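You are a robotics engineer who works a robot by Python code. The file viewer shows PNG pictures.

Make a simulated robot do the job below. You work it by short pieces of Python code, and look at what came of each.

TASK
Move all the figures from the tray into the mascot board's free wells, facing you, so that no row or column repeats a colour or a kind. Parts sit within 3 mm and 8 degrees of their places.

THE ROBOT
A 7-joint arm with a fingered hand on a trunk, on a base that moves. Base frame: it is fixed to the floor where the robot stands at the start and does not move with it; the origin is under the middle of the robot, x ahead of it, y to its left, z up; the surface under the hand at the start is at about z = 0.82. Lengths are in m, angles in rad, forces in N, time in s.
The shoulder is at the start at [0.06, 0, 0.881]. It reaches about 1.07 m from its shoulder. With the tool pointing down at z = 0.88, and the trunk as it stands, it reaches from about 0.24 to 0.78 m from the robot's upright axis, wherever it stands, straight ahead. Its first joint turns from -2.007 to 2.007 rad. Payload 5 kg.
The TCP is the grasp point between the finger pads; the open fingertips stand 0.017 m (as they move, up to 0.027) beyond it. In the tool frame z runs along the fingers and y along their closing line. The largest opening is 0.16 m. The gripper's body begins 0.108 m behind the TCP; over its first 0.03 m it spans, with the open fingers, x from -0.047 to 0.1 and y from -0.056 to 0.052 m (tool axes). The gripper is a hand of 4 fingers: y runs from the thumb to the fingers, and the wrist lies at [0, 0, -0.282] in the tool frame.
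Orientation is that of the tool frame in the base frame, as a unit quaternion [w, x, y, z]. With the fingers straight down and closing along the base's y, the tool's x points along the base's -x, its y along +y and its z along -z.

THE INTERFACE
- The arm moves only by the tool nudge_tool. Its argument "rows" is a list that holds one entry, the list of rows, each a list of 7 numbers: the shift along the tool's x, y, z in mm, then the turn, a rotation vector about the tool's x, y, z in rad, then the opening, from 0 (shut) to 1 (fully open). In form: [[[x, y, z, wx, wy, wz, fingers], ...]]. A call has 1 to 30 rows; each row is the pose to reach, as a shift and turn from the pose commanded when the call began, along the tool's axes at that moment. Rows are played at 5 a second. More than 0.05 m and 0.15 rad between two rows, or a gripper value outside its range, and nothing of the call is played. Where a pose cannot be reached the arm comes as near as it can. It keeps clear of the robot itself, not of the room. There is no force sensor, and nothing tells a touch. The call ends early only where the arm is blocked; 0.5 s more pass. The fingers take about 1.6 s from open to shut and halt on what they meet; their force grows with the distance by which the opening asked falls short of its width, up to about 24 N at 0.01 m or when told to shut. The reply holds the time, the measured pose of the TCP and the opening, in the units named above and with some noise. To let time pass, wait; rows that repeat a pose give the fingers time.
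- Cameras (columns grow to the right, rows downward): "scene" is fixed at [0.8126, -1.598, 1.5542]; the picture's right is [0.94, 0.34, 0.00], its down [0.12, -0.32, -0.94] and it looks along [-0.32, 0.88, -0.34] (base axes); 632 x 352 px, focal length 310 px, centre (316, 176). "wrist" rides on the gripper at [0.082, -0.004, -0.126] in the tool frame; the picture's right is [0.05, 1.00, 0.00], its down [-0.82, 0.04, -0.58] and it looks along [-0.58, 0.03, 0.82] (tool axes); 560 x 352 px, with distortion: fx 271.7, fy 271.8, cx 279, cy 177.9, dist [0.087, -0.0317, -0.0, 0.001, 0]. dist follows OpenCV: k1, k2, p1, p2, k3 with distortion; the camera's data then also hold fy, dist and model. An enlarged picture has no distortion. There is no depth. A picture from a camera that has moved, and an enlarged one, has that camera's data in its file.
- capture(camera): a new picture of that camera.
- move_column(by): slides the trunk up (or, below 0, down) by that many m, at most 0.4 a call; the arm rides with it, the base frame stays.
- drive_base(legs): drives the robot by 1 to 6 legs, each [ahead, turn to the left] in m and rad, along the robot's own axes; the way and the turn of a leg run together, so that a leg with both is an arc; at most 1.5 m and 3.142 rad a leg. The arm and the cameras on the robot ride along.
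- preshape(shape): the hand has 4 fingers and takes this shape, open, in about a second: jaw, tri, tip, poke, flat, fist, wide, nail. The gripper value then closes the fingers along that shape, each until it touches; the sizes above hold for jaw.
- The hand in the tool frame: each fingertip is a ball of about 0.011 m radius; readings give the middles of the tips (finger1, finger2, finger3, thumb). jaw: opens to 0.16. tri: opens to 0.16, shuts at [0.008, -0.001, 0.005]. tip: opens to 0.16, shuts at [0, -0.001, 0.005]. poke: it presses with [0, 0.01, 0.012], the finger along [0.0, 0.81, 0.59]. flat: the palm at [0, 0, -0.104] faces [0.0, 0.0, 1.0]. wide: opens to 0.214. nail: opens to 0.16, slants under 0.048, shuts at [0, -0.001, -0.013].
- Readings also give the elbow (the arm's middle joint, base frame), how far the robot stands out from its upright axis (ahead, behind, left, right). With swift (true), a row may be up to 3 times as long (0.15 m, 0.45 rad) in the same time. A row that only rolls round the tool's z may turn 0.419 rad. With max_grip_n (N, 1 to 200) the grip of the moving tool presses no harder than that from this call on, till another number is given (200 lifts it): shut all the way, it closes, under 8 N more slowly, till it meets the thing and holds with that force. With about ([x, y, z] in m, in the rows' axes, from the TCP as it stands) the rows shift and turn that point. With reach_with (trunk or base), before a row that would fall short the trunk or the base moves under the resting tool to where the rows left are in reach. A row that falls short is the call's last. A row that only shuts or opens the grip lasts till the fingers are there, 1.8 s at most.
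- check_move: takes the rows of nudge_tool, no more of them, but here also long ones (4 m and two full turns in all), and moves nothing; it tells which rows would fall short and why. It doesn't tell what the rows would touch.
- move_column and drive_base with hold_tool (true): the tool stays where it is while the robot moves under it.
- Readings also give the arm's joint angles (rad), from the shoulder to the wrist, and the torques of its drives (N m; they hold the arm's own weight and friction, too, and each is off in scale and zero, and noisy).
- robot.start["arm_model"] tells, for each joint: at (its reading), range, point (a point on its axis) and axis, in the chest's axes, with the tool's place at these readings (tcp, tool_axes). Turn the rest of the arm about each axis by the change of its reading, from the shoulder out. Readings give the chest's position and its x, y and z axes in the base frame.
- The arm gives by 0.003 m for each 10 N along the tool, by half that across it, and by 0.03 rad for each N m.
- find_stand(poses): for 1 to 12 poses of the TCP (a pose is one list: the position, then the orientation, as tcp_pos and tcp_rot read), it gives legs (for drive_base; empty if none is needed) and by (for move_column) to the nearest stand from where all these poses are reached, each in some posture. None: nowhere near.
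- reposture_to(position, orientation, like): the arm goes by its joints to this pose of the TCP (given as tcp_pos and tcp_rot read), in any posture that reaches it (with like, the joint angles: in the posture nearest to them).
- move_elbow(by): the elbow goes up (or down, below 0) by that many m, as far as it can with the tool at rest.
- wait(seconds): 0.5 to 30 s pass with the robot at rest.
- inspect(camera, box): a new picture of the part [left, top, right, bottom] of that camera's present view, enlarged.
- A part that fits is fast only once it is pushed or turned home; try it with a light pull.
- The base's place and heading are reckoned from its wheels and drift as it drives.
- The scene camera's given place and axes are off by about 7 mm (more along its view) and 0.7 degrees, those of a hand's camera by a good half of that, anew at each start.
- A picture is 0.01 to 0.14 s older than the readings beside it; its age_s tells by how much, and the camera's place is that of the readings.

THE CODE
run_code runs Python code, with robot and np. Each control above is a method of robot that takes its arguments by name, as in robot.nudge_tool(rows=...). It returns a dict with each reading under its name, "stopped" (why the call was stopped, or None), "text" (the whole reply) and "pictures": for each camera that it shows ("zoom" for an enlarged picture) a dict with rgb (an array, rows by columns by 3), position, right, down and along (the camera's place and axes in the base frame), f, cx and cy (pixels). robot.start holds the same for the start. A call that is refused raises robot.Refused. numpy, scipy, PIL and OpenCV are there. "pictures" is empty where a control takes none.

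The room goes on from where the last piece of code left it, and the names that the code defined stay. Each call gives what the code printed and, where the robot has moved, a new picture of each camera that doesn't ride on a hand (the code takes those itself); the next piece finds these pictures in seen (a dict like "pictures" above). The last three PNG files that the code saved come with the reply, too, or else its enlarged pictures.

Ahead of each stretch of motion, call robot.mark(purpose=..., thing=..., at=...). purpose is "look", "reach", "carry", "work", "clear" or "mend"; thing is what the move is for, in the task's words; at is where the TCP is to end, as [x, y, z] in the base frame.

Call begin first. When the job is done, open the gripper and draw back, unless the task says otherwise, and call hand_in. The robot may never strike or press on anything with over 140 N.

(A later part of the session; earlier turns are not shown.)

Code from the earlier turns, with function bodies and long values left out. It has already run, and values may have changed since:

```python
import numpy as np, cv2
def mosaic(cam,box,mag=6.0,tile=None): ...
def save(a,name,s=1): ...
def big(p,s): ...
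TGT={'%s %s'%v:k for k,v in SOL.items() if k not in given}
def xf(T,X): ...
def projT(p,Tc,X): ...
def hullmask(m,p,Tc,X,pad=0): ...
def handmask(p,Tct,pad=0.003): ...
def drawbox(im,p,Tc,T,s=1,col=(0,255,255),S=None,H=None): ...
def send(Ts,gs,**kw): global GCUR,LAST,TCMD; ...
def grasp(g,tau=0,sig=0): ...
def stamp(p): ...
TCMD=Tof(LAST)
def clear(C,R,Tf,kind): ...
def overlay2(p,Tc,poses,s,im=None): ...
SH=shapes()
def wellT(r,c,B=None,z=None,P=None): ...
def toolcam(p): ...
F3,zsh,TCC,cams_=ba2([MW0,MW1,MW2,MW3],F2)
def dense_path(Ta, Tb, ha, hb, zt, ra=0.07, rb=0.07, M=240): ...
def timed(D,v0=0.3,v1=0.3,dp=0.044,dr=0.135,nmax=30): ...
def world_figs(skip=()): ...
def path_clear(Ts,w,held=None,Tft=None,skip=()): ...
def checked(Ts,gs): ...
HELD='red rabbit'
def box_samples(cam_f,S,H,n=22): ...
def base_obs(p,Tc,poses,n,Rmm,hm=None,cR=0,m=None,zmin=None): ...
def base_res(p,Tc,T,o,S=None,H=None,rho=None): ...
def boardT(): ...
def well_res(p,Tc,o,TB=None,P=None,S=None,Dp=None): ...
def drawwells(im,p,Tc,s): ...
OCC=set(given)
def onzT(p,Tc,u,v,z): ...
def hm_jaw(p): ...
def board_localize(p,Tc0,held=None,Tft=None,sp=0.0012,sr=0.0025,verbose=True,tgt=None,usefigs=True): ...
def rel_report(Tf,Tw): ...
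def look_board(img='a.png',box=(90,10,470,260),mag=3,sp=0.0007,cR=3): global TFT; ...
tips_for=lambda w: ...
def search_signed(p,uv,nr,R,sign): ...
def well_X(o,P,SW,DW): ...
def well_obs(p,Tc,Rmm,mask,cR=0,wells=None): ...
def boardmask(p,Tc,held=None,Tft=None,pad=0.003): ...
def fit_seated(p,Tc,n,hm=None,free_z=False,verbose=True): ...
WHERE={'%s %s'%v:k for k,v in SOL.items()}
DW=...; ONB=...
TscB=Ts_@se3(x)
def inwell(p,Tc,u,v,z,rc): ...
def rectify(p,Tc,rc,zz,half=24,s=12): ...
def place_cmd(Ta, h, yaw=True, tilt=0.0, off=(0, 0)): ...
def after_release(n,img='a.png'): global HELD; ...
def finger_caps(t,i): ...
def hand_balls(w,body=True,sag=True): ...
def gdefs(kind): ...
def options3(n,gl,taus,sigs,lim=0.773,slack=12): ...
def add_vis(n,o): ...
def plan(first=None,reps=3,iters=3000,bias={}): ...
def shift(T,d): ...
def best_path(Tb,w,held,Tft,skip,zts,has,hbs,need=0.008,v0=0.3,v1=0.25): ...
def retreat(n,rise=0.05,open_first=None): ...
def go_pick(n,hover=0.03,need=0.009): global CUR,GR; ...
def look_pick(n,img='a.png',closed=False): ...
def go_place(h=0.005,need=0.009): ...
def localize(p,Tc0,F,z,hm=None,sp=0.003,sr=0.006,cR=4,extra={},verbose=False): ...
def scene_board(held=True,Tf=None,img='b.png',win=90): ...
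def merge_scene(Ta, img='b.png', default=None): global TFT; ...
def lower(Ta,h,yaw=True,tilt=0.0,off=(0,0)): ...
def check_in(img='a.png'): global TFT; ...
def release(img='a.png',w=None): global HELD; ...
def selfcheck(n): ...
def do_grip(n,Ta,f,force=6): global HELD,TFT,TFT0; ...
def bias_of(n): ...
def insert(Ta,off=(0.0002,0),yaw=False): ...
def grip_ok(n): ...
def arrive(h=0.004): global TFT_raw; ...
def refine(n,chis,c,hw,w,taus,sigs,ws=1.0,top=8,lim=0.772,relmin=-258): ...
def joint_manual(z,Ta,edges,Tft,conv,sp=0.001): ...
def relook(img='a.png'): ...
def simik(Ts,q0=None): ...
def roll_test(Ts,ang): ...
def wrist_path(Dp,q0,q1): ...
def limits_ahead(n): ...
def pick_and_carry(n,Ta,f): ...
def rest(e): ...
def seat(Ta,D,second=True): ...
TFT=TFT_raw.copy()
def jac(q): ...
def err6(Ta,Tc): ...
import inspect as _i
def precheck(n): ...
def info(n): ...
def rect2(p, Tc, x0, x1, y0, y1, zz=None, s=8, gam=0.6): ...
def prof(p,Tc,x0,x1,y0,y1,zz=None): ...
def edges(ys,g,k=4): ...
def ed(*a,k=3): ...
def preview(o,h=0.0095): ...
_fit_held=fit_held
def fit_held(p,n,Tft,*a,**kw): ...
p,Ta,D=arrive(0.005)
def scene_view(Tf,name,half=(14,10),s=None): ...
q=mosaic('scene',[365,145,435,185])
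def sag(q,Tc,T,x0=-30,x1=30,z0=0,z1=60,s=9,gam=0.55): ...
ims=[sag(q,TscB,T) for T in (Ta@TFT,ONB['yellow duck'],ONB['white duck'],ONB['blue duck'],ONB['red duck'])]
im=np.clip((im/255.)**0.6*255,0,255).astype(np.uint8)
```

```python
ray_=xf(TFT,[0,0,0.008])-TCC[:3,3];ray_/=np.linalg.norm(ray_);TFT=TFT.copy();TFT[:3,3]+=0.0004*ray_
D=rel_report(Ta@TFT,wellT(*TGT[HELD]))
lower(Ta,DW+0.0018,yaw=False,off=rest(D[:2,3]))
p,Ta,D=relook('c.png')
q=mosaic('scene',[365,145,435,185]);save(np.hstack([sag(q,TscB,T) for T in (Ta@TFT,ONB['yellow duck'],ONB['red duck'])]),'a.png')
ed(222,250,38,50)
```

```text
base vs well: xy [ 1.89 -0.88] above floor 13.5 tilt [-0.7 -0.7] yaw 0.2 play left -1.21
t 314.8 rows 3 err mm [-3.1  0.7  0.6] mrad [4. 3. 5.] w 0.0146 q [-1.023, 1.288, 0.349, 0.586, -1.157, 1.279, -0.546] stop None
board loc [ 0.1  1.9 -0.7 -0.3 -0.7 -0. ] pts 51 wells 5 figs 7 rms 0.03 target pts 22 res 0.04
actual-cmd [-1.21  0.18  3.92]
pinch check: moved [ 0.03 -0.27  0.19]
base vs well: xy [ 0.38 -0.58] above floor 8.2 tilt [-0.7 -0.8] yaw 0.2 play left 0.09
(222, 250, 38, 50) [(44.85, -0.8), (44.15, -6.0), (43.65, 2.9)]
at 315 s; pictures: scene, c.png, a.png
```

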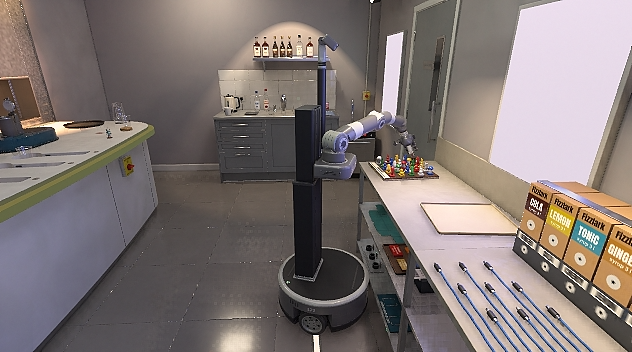

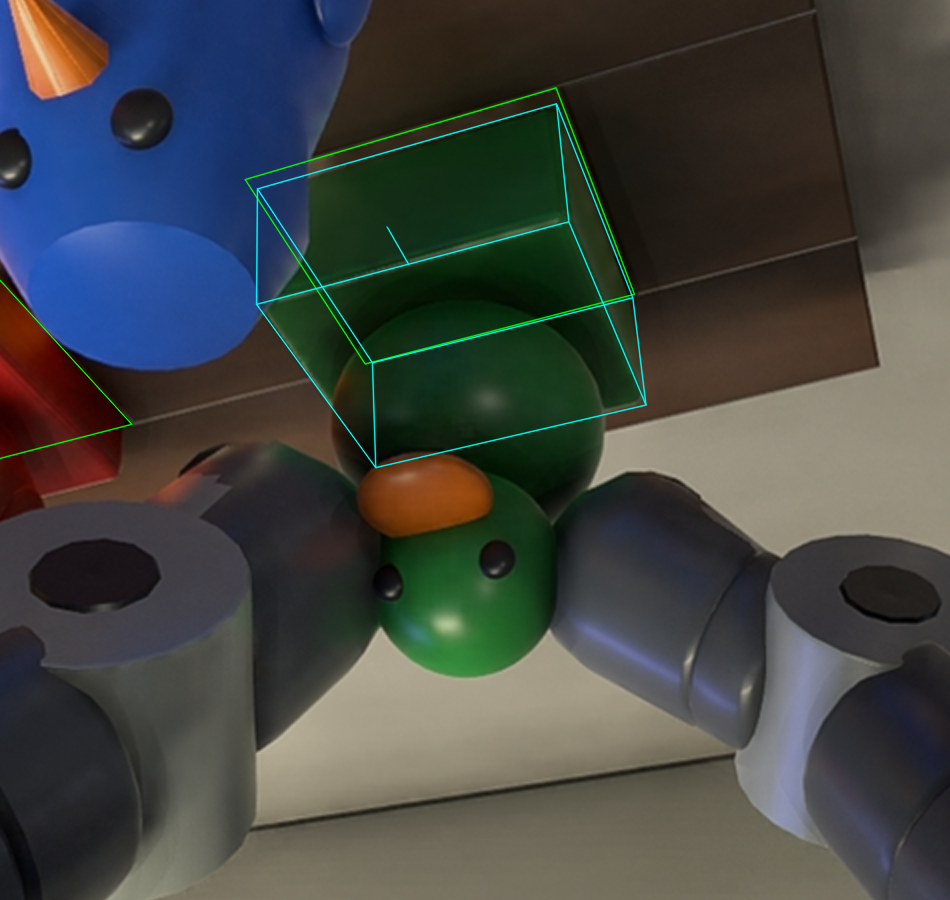

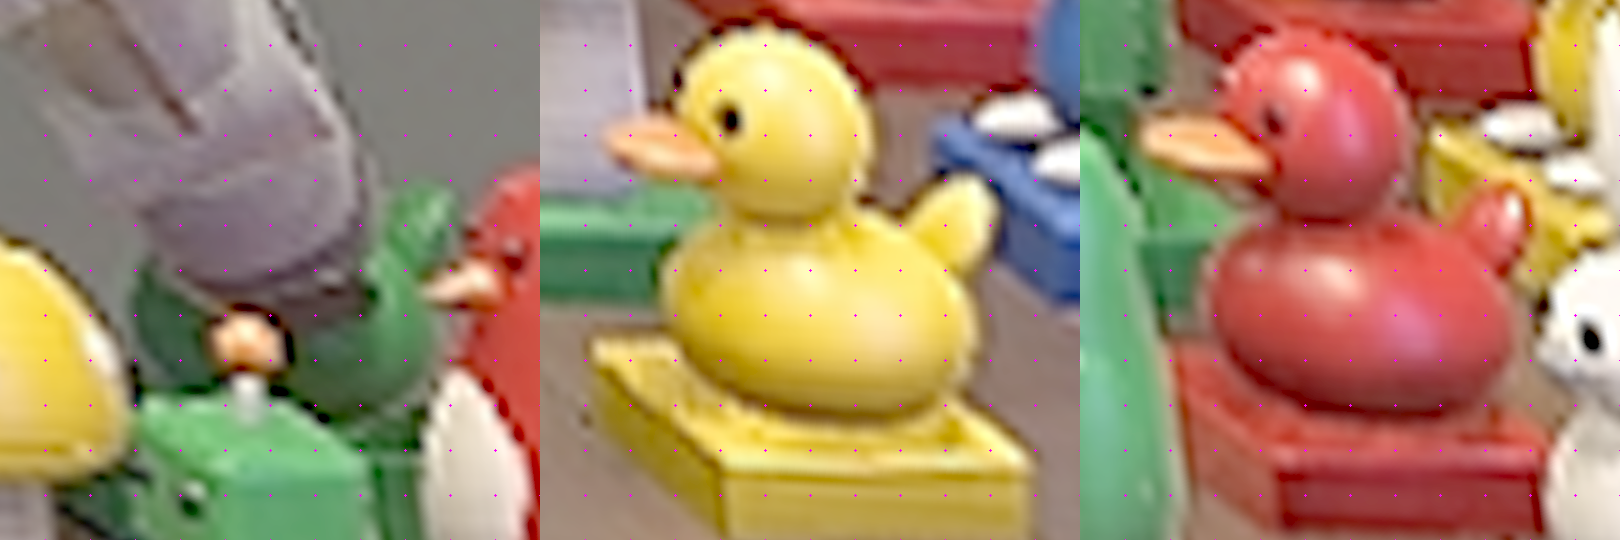

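```python
p,Ta=insert(Ta,off=(0.0002,-0.00045))
D=np.linalg.inv(wellT(*TGT[HELD]))@Ta@p['Tft'];print(np.round(D[:3,3]*1e3,2),np.degrees(np.arccos(min(1,D[2,2]))))
im=big(p,3);im=np.clip((im/255.)**0.6*255,0,255).astype(np.uint8);save(im[600:1400,1950:2900],'b.png')
```

```text
t 316.0 rows 4 err mm [-2.5 -0.   2.1] mrad [6. 3. 4.] w 0.0146 q [-1.025, 1.304, 0.347, 0.576, -1.155, 1.272, -0.543] stop None
board loc [0.1 4.  0.2 0.2 0.8 2. ] pts 35 wells 5 figs 5 rms 0.02 
if it has not moved in the pinch: base vs well: xy [-0.38 -0.82] above floor 0.7 tilt [-0.8 -0.9] yaw 0.1 play left -0.13
held shift mm [-0.19  0.55 -0.04] turn deg [ 1.1  1.  -0.1] base moved [ 0.5  -0.29 -0.41] rms 0.01 n 41
base vs well: xy [ 0.31 -0.76] above floor 0.8 tilt [-0.1 -2.2] yaw -0.2 play left -0.10
[ 0.31 -0.76  0.82] 2.16405164934868
at 316 s; pictures: scene, a.png, b.png
```

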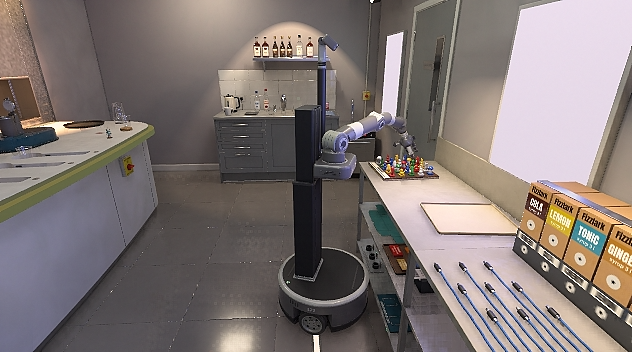

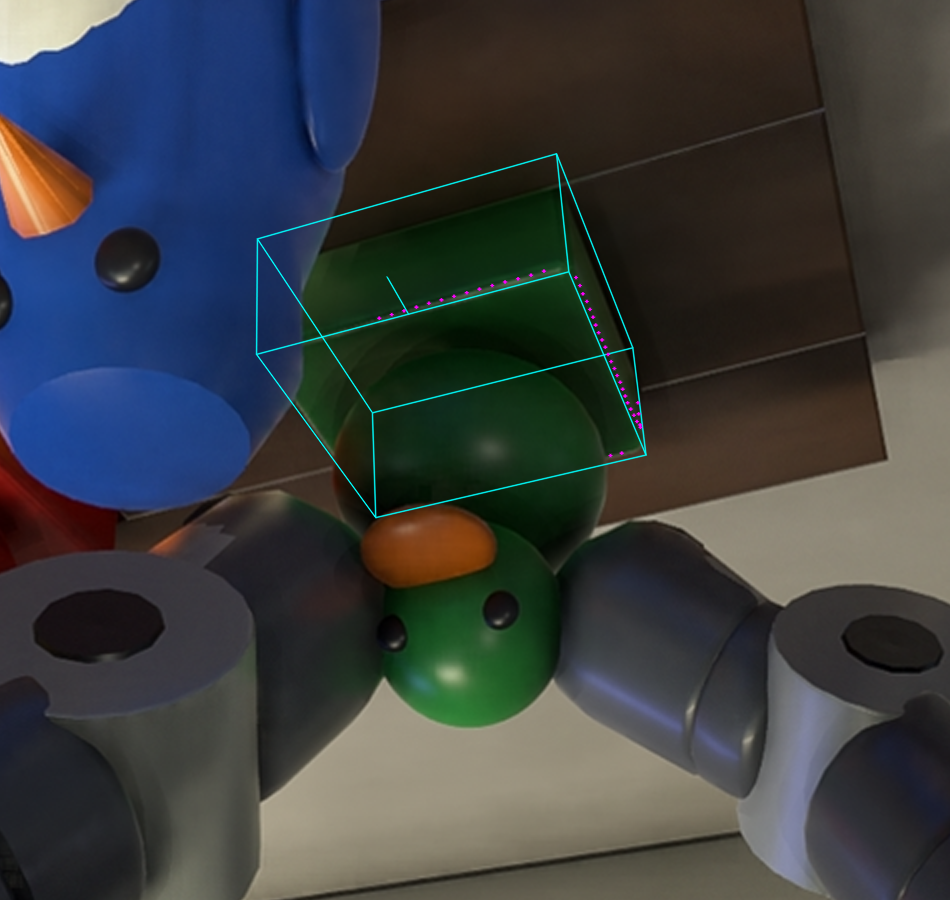

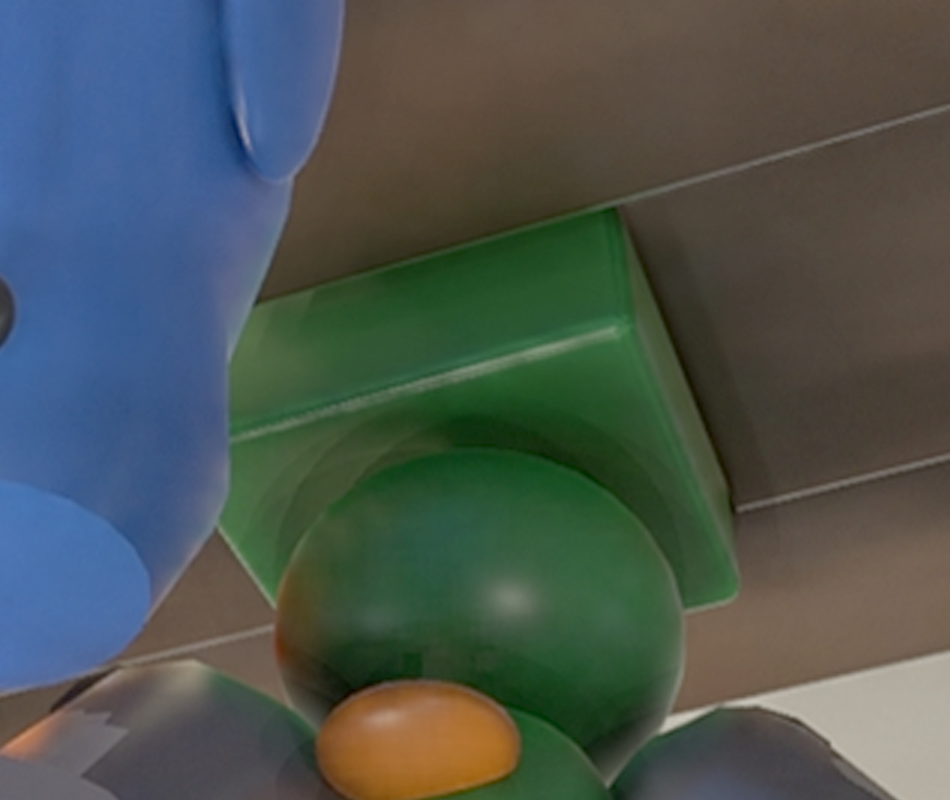

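```python
fit_held=_fit_held
G=grasp((262,(0,0,46),9.7,32,0),8,0);Tw=wellT(0,2)
Tend=Tw@G;Tend[:3,3]=xf(Tw,[0.01,-0.01,0]);Tend[2,3]=1.065
Tc=Tend@TCC
pw=robot.capture(camera='wrist')['pictures']['wrist']
pp={'f':271.7,'cx':279,'cy':177.9}
print(np.round(Tend[:3,3],3),[np.round(projT(pp,Tc,wellT(r,c)[:3,3])[0]).tolist() for r,c in [(0,0),(0,4),(4,0),(4,4),(2,2)]])
ONB['green duck']=wellT(4,0)
Dp=dense_path(TCMD,Tend,0.045,0.01,1.065)
Ts=timed(Dp,0.2,0.3);print(len(Ts))
for T in Ts: print(np.round(T[:3,3],3),end=' ')
print();path_clear(Ts,0.032,None,None,('green duck',))
C,R=hand_balls(0.032);print([round(clear(xf(T,C),R,ONB['green duck'],'duck')*1e3,1) for T in [TCMD]+Ts[:6]])
print(np.round(simik(Ts)[[0,len(Ts)//2,-1]],2))
```

```text
[0.529 0.537 1.065] [[385.0, 43.0], [165.0, 63.0], [359.0, 198.0], [217.0, 205.0], [281.0, 143.0]]
14
[0.713 0.78  0.889] [0.713 0.78  0.909] [0.713 0.779 0.94 ] [0.711 0.777 0.98 ] [0.706 0.769 1.019] [0.692 0.752 1.053] [0.67  0.722 1.065] [0.645 0.69  1.065] [0.621 0.657 1.065] [0.596 0.625 1.065] [0.572 0.593 1.065] [0.55  0.565 1.065] [0.536 0.546 1.065] [0.529 0.537 1.065] 
path rows 14 clear 15.2 mm ('red penguin', 0) env 152 reach 0.775
[np.float64(7.2), np.float64(6.7), np.float64(14.1), np.float64(38.1), np.float64(76.2), np.float64(115.7), np.float64(149.0)]
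[[-1.03  1.31  0.34  0.55 -1.16  1.3  -0.56]
 [-0.88  0.77  0.45  1.11 -1.04  1.38 -0.65]
 [-0.64  0.4   0.65  1.72 -0.75  1.24 -0.74]]
at 316 s; pictures: none, as the robot has not moved
```

```python
rows=[TCMD.copy()]+Ts;gs=[0.2]*5+list(np.linspace(0.28,0.9,len(rows)-5))
if checked(rows,gs):
    robot.mark(purpose='clear',thing='green duck',at=[float(x) for x in Tend[:3,3]])
    send(rows,gs);HELD=None;OCC.add((4,0))
    p=stamp(mosaic('wrist',(120,0,440,260),mag=4))
    save(p['rgb'],'a.png')
    q=mosaic('scene',[355,136,460,195]);save(big(q,2),'b.png')
```

```text
t 320.3 rows 15 err mm [ 0.4 -1.4  2.3] mrad [3. 2. 2.] w 0.1375 q [-0.6, 0.398, 0.688, 1.724, -0.763, 1.244, -0.735] stop None
at 320 s; pictures: scene, a.png, b.png
```

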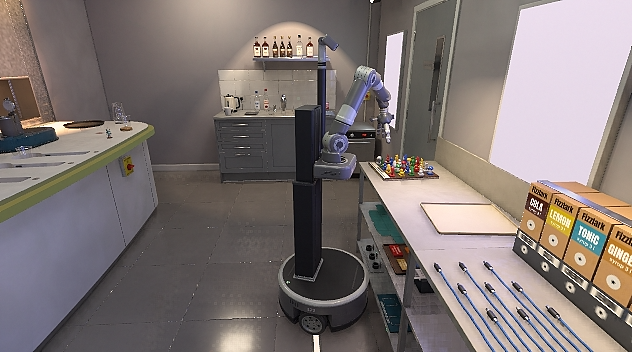

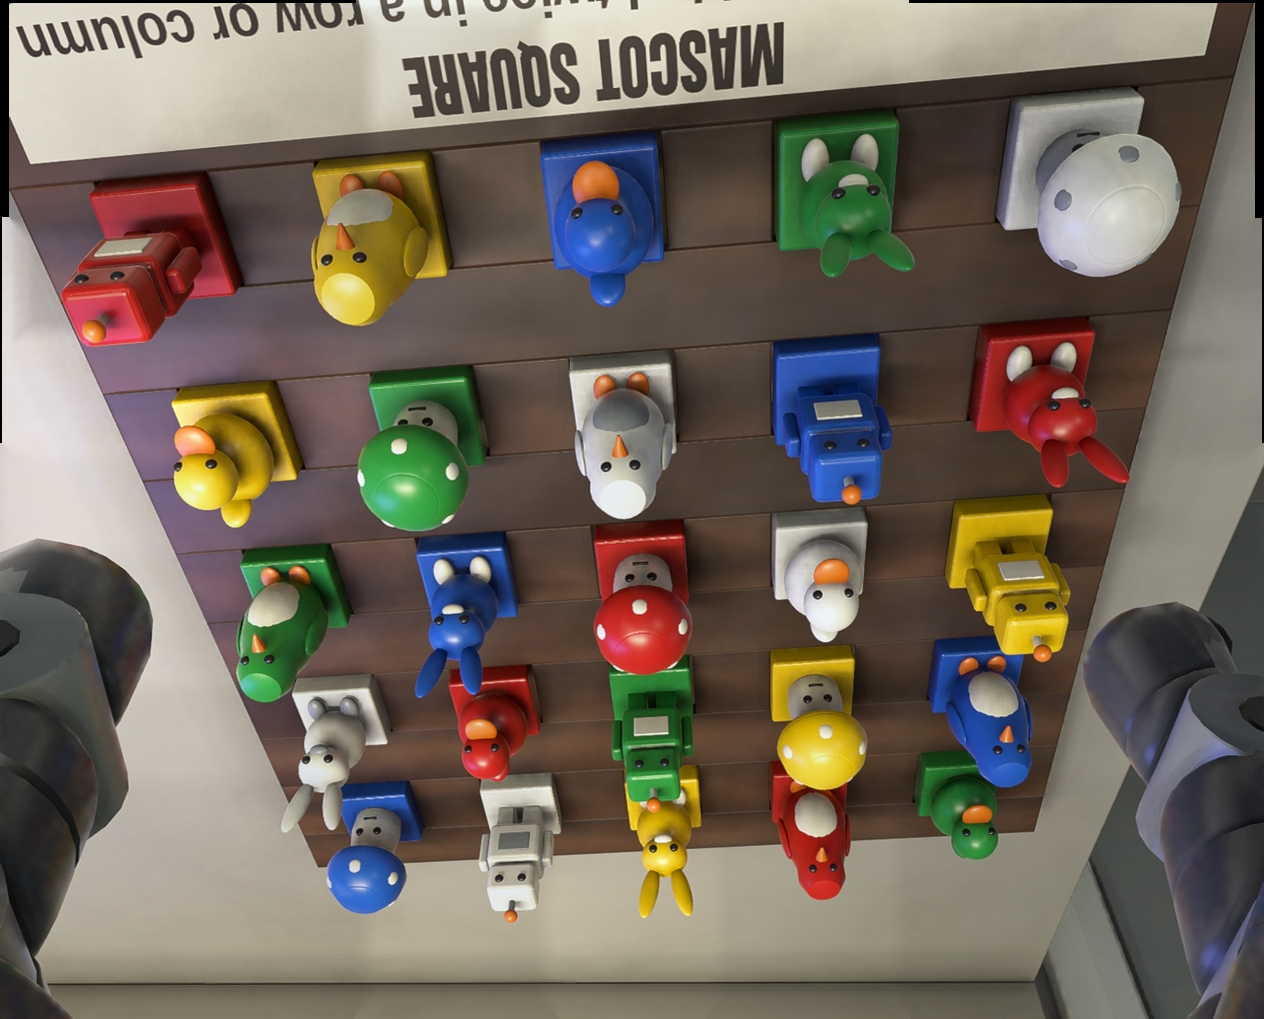

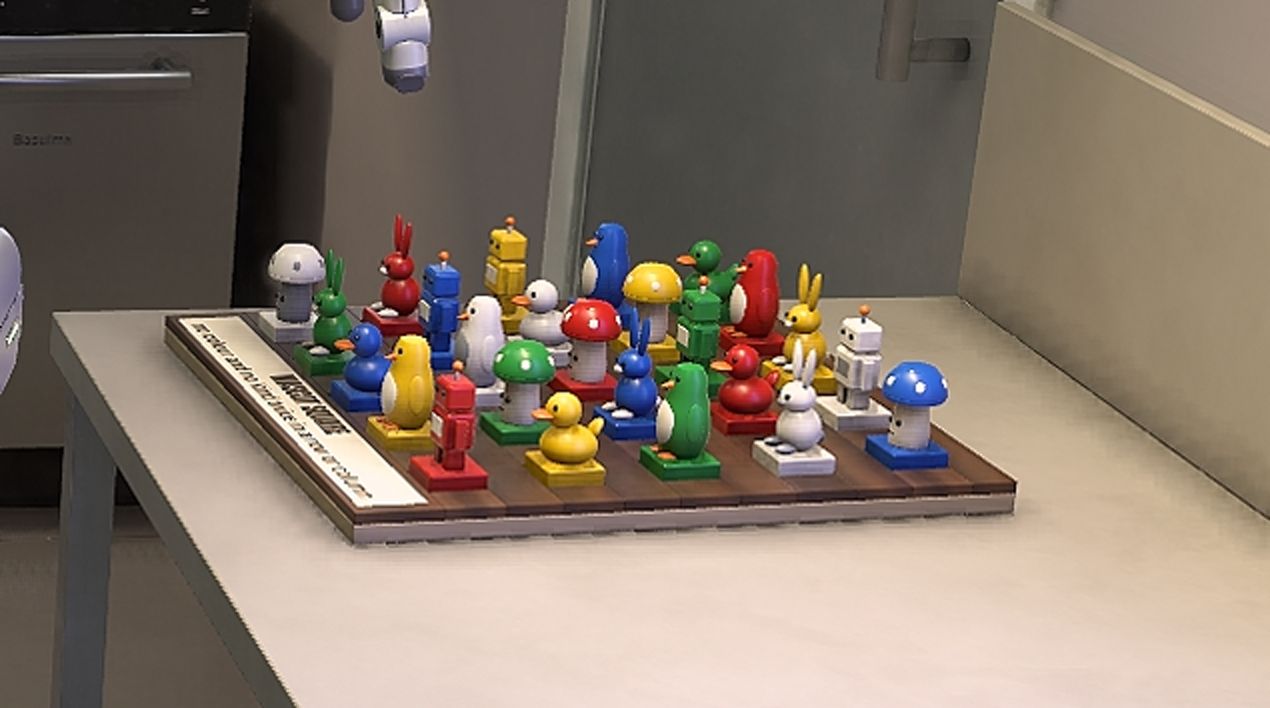

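```python
p=stamp(mosaic('wrist',(130,10,430,240),mag=6))
p['hm']=handmask(p,TCC,0.002)
Tc=board_localize(p,toolcam(p)@TCC,sp=0.002,sr=0.004);Tc=board_localize(p,Tc,sp=0.002,sr=0.004);p['Tc']=Tc
for k in sorted(ONB,key=lambda k:WHERE[k]):
    try: fit_seated(p,Tc,k,boardmask(p,Tc)*0 if False else None,True)
    except Exception as e: print(k,'no fit',e)
im=big(p,1)
for k,T in ONB.items(): drawbox(im,p,Tc,wellT(*WHERE[k]),1)
save(np.ascontiguousarray(im[::-1,::-1]),'a.png')
q=mosaic('scene',[365,145,445,185]);im=overlay2(q,TscB,{k:wellT(*WHERE[k]) for k in ONB if k.split()[1] in('duck','robot','penguin')},3);save(im,'b.png')
```

```text
board loc [-0.6  1.   0.  -3.8 -0.7  0.3] pts 284 wells 25 figs 24 rms 0.02 
board loc [-0. -0.  0. -0.  0.  0.] pts 284 wells 25 figs 24 rms 0.02 
white mushroom in well: xy [0.46 0.4 ] z 0.84 yaw 0.2 n 60 rms 0.02
green rabbit in well: xy [-0.12 -0.29] z 0.76 yaw 0.1 n 74 rms 0.02
blue duck in well: xy [0.2 0.4] z 1.74 yaw -0.0 n 77 rms 0.03
yellow penguin in well: xy [ 0.43 -0.2 ] z -0.21 yaw -0.3 n 61 rms 0.03
red robot in well: xy [-0.16 -0.26] z -0.44 yaw 0.2 n 65 rms 0.02
red rabbit in well: xy [-0.23 -0.45] z 0.03 yaw 0.1 n 67 rms 0.01
blue robot in well: xy [0.92 0.26] z 1.68 yaw 0.2 n 63 rms 0.02
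white penguin in well: xy [1.04 0.28] z 2.28 yaw 0.2 n 50 rms 0.02
green mushroom in well: xy [0.49 0.45] z -0.58 yaw -0.1 n 63 rms 0.02
yellow duck in well: xy [0.1  0.36] z -0.27 yaw 0.8 n 61 rms 0.02
yellow robot in well: xy [-0.29  0.72] z 0.23 yaw -0.0 n 62 rms 0.02
white duck in well: xy [ 0.44 -0.07] z 1.42 yaw 0.0 n 74 rms 0.03
red mushroom in well: xy [-0.14 -0.67] z 1.82 yaw 0.2 n 69 rms 0.02
blue rabbit in well: xy [-2.15  0.01] z -1.90 yaw 0.2 n 69 rms 0.06
green penguin in well: xy [-0.46  0.06] z -0.44 yaw -0.3 n 58 rms 0.02
blue penguin in well: xy [-0.32  0.04] z 0.47 yaw 0.2 n 50 rms 0.03
yellow mushroom in well: xy [1.28 0.65] z 1.09 yaw 0.3 n 75 rms 0.04
green robot in well: xy [1.03 0.47] z 1.29 yaw 0.2 n 48 rms 0.03
red duck in well: xy [-0.97  0.77] z -1.15 yaw 0.7 n 59 rms 0.05
white rabbit in well: xy [-1.22  0.66] z -1.15 yaw 0.1 n 65 rms 0.02
green duck in well: xy [-0.18 -0.43] z 0.59 yaw -0.2 n 46 rms 0.04
red penguin in well: xy [0.09 0.12] z 1.28 yaw 0.2 n 42 rms 0.03
yellow rabbit in well: xy [1.4 0. ] z 1.54 yaw 0.1 n 52 rms 0.04
white robot in well: xy [ 0.04 -0.52] z 0.15 yaw 0.2 n 65 rms 0.04
blue mushroom in well: xy [-0.71  0.2 ] z -0.43 yaw 2.0 n 58 rms 0.06
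at 320 s; pictures: a.png, b.png
```

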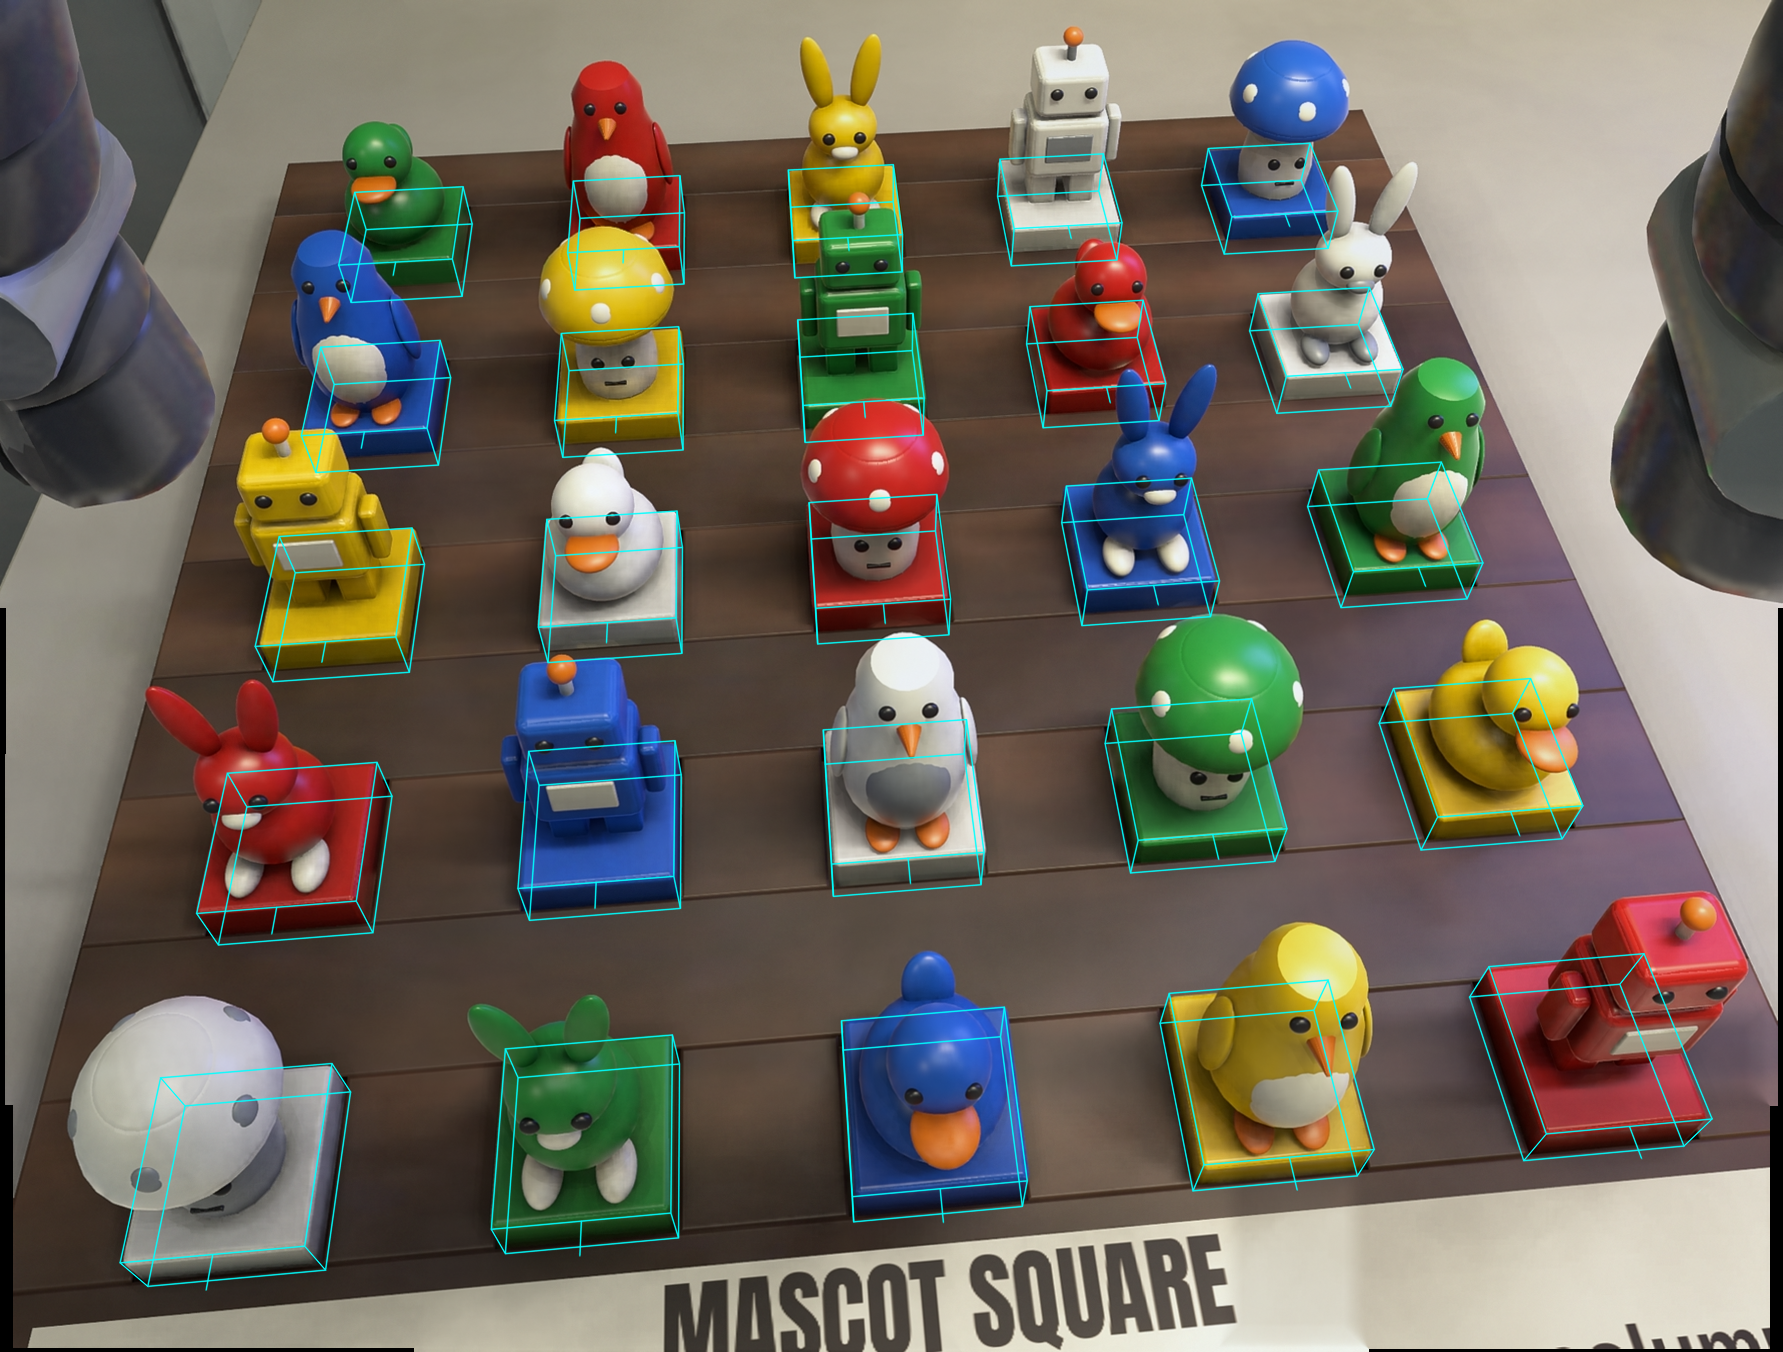

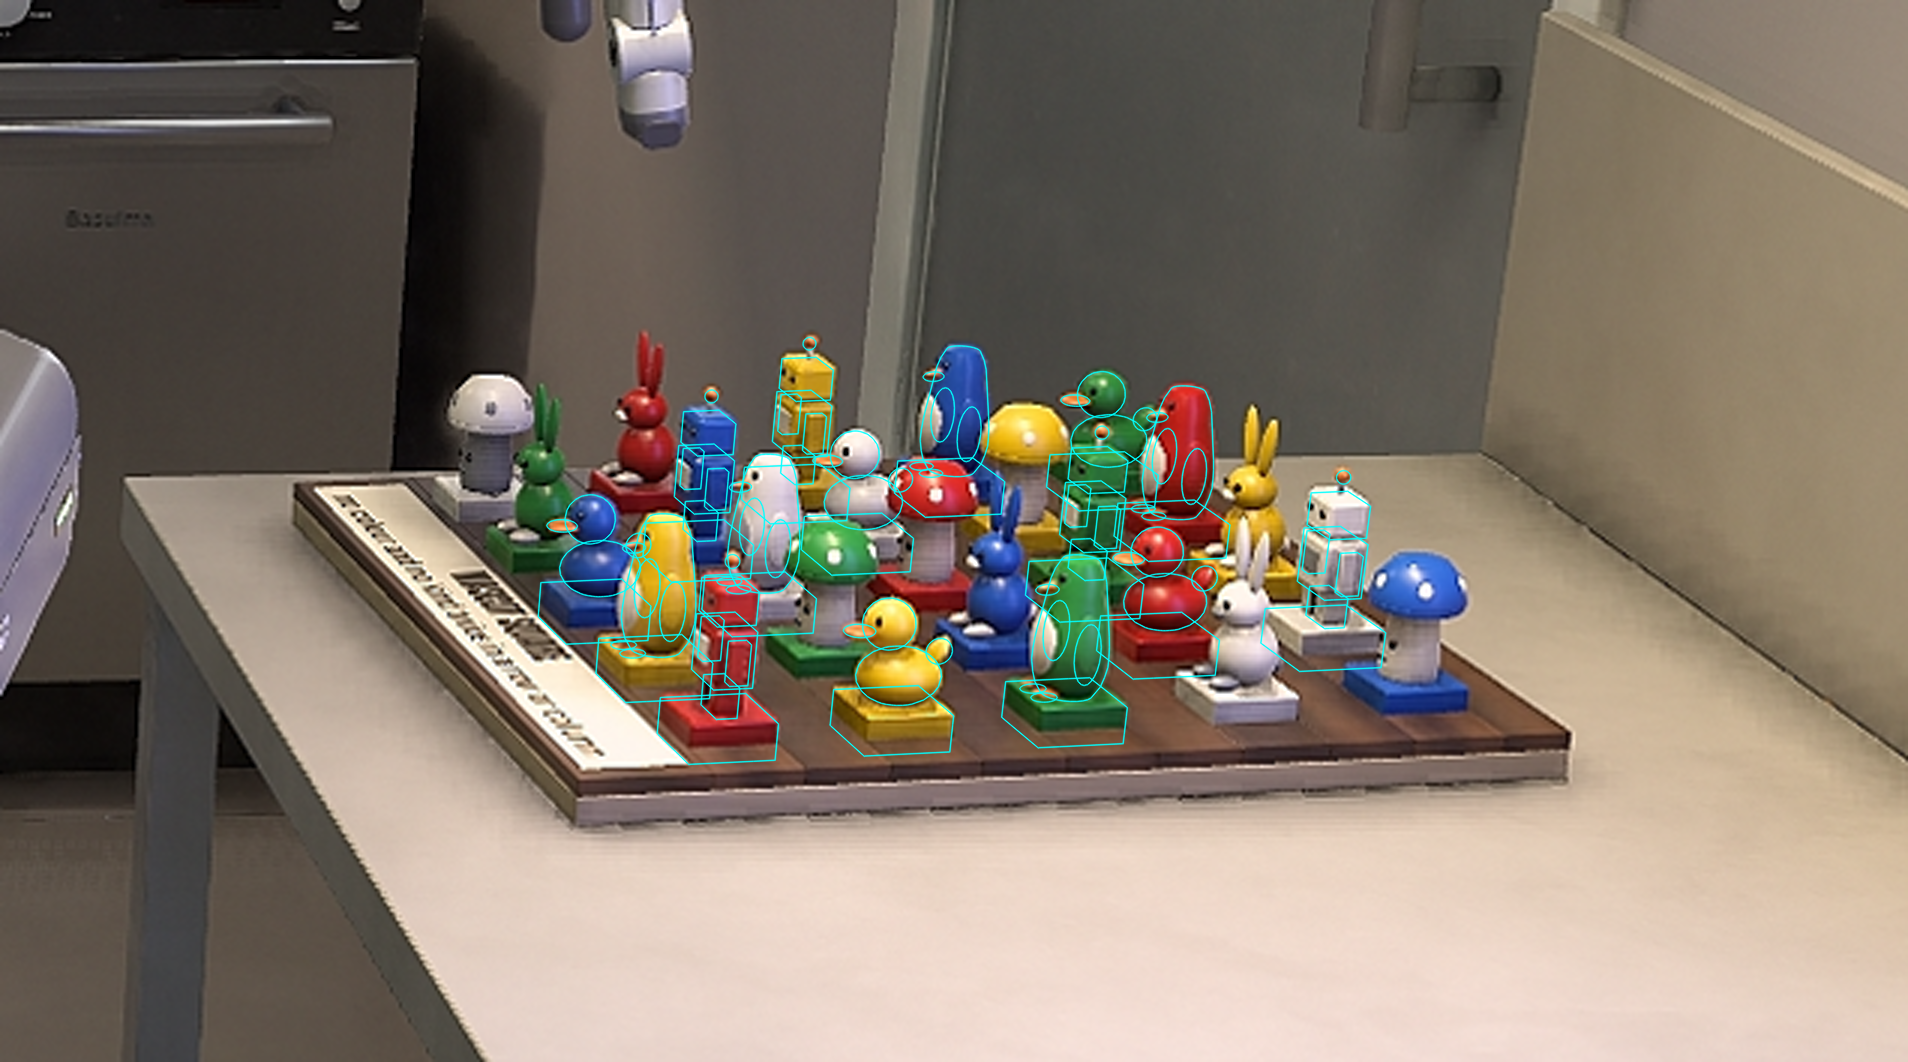

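Request:
hand_in()

```text
Handed in.
```

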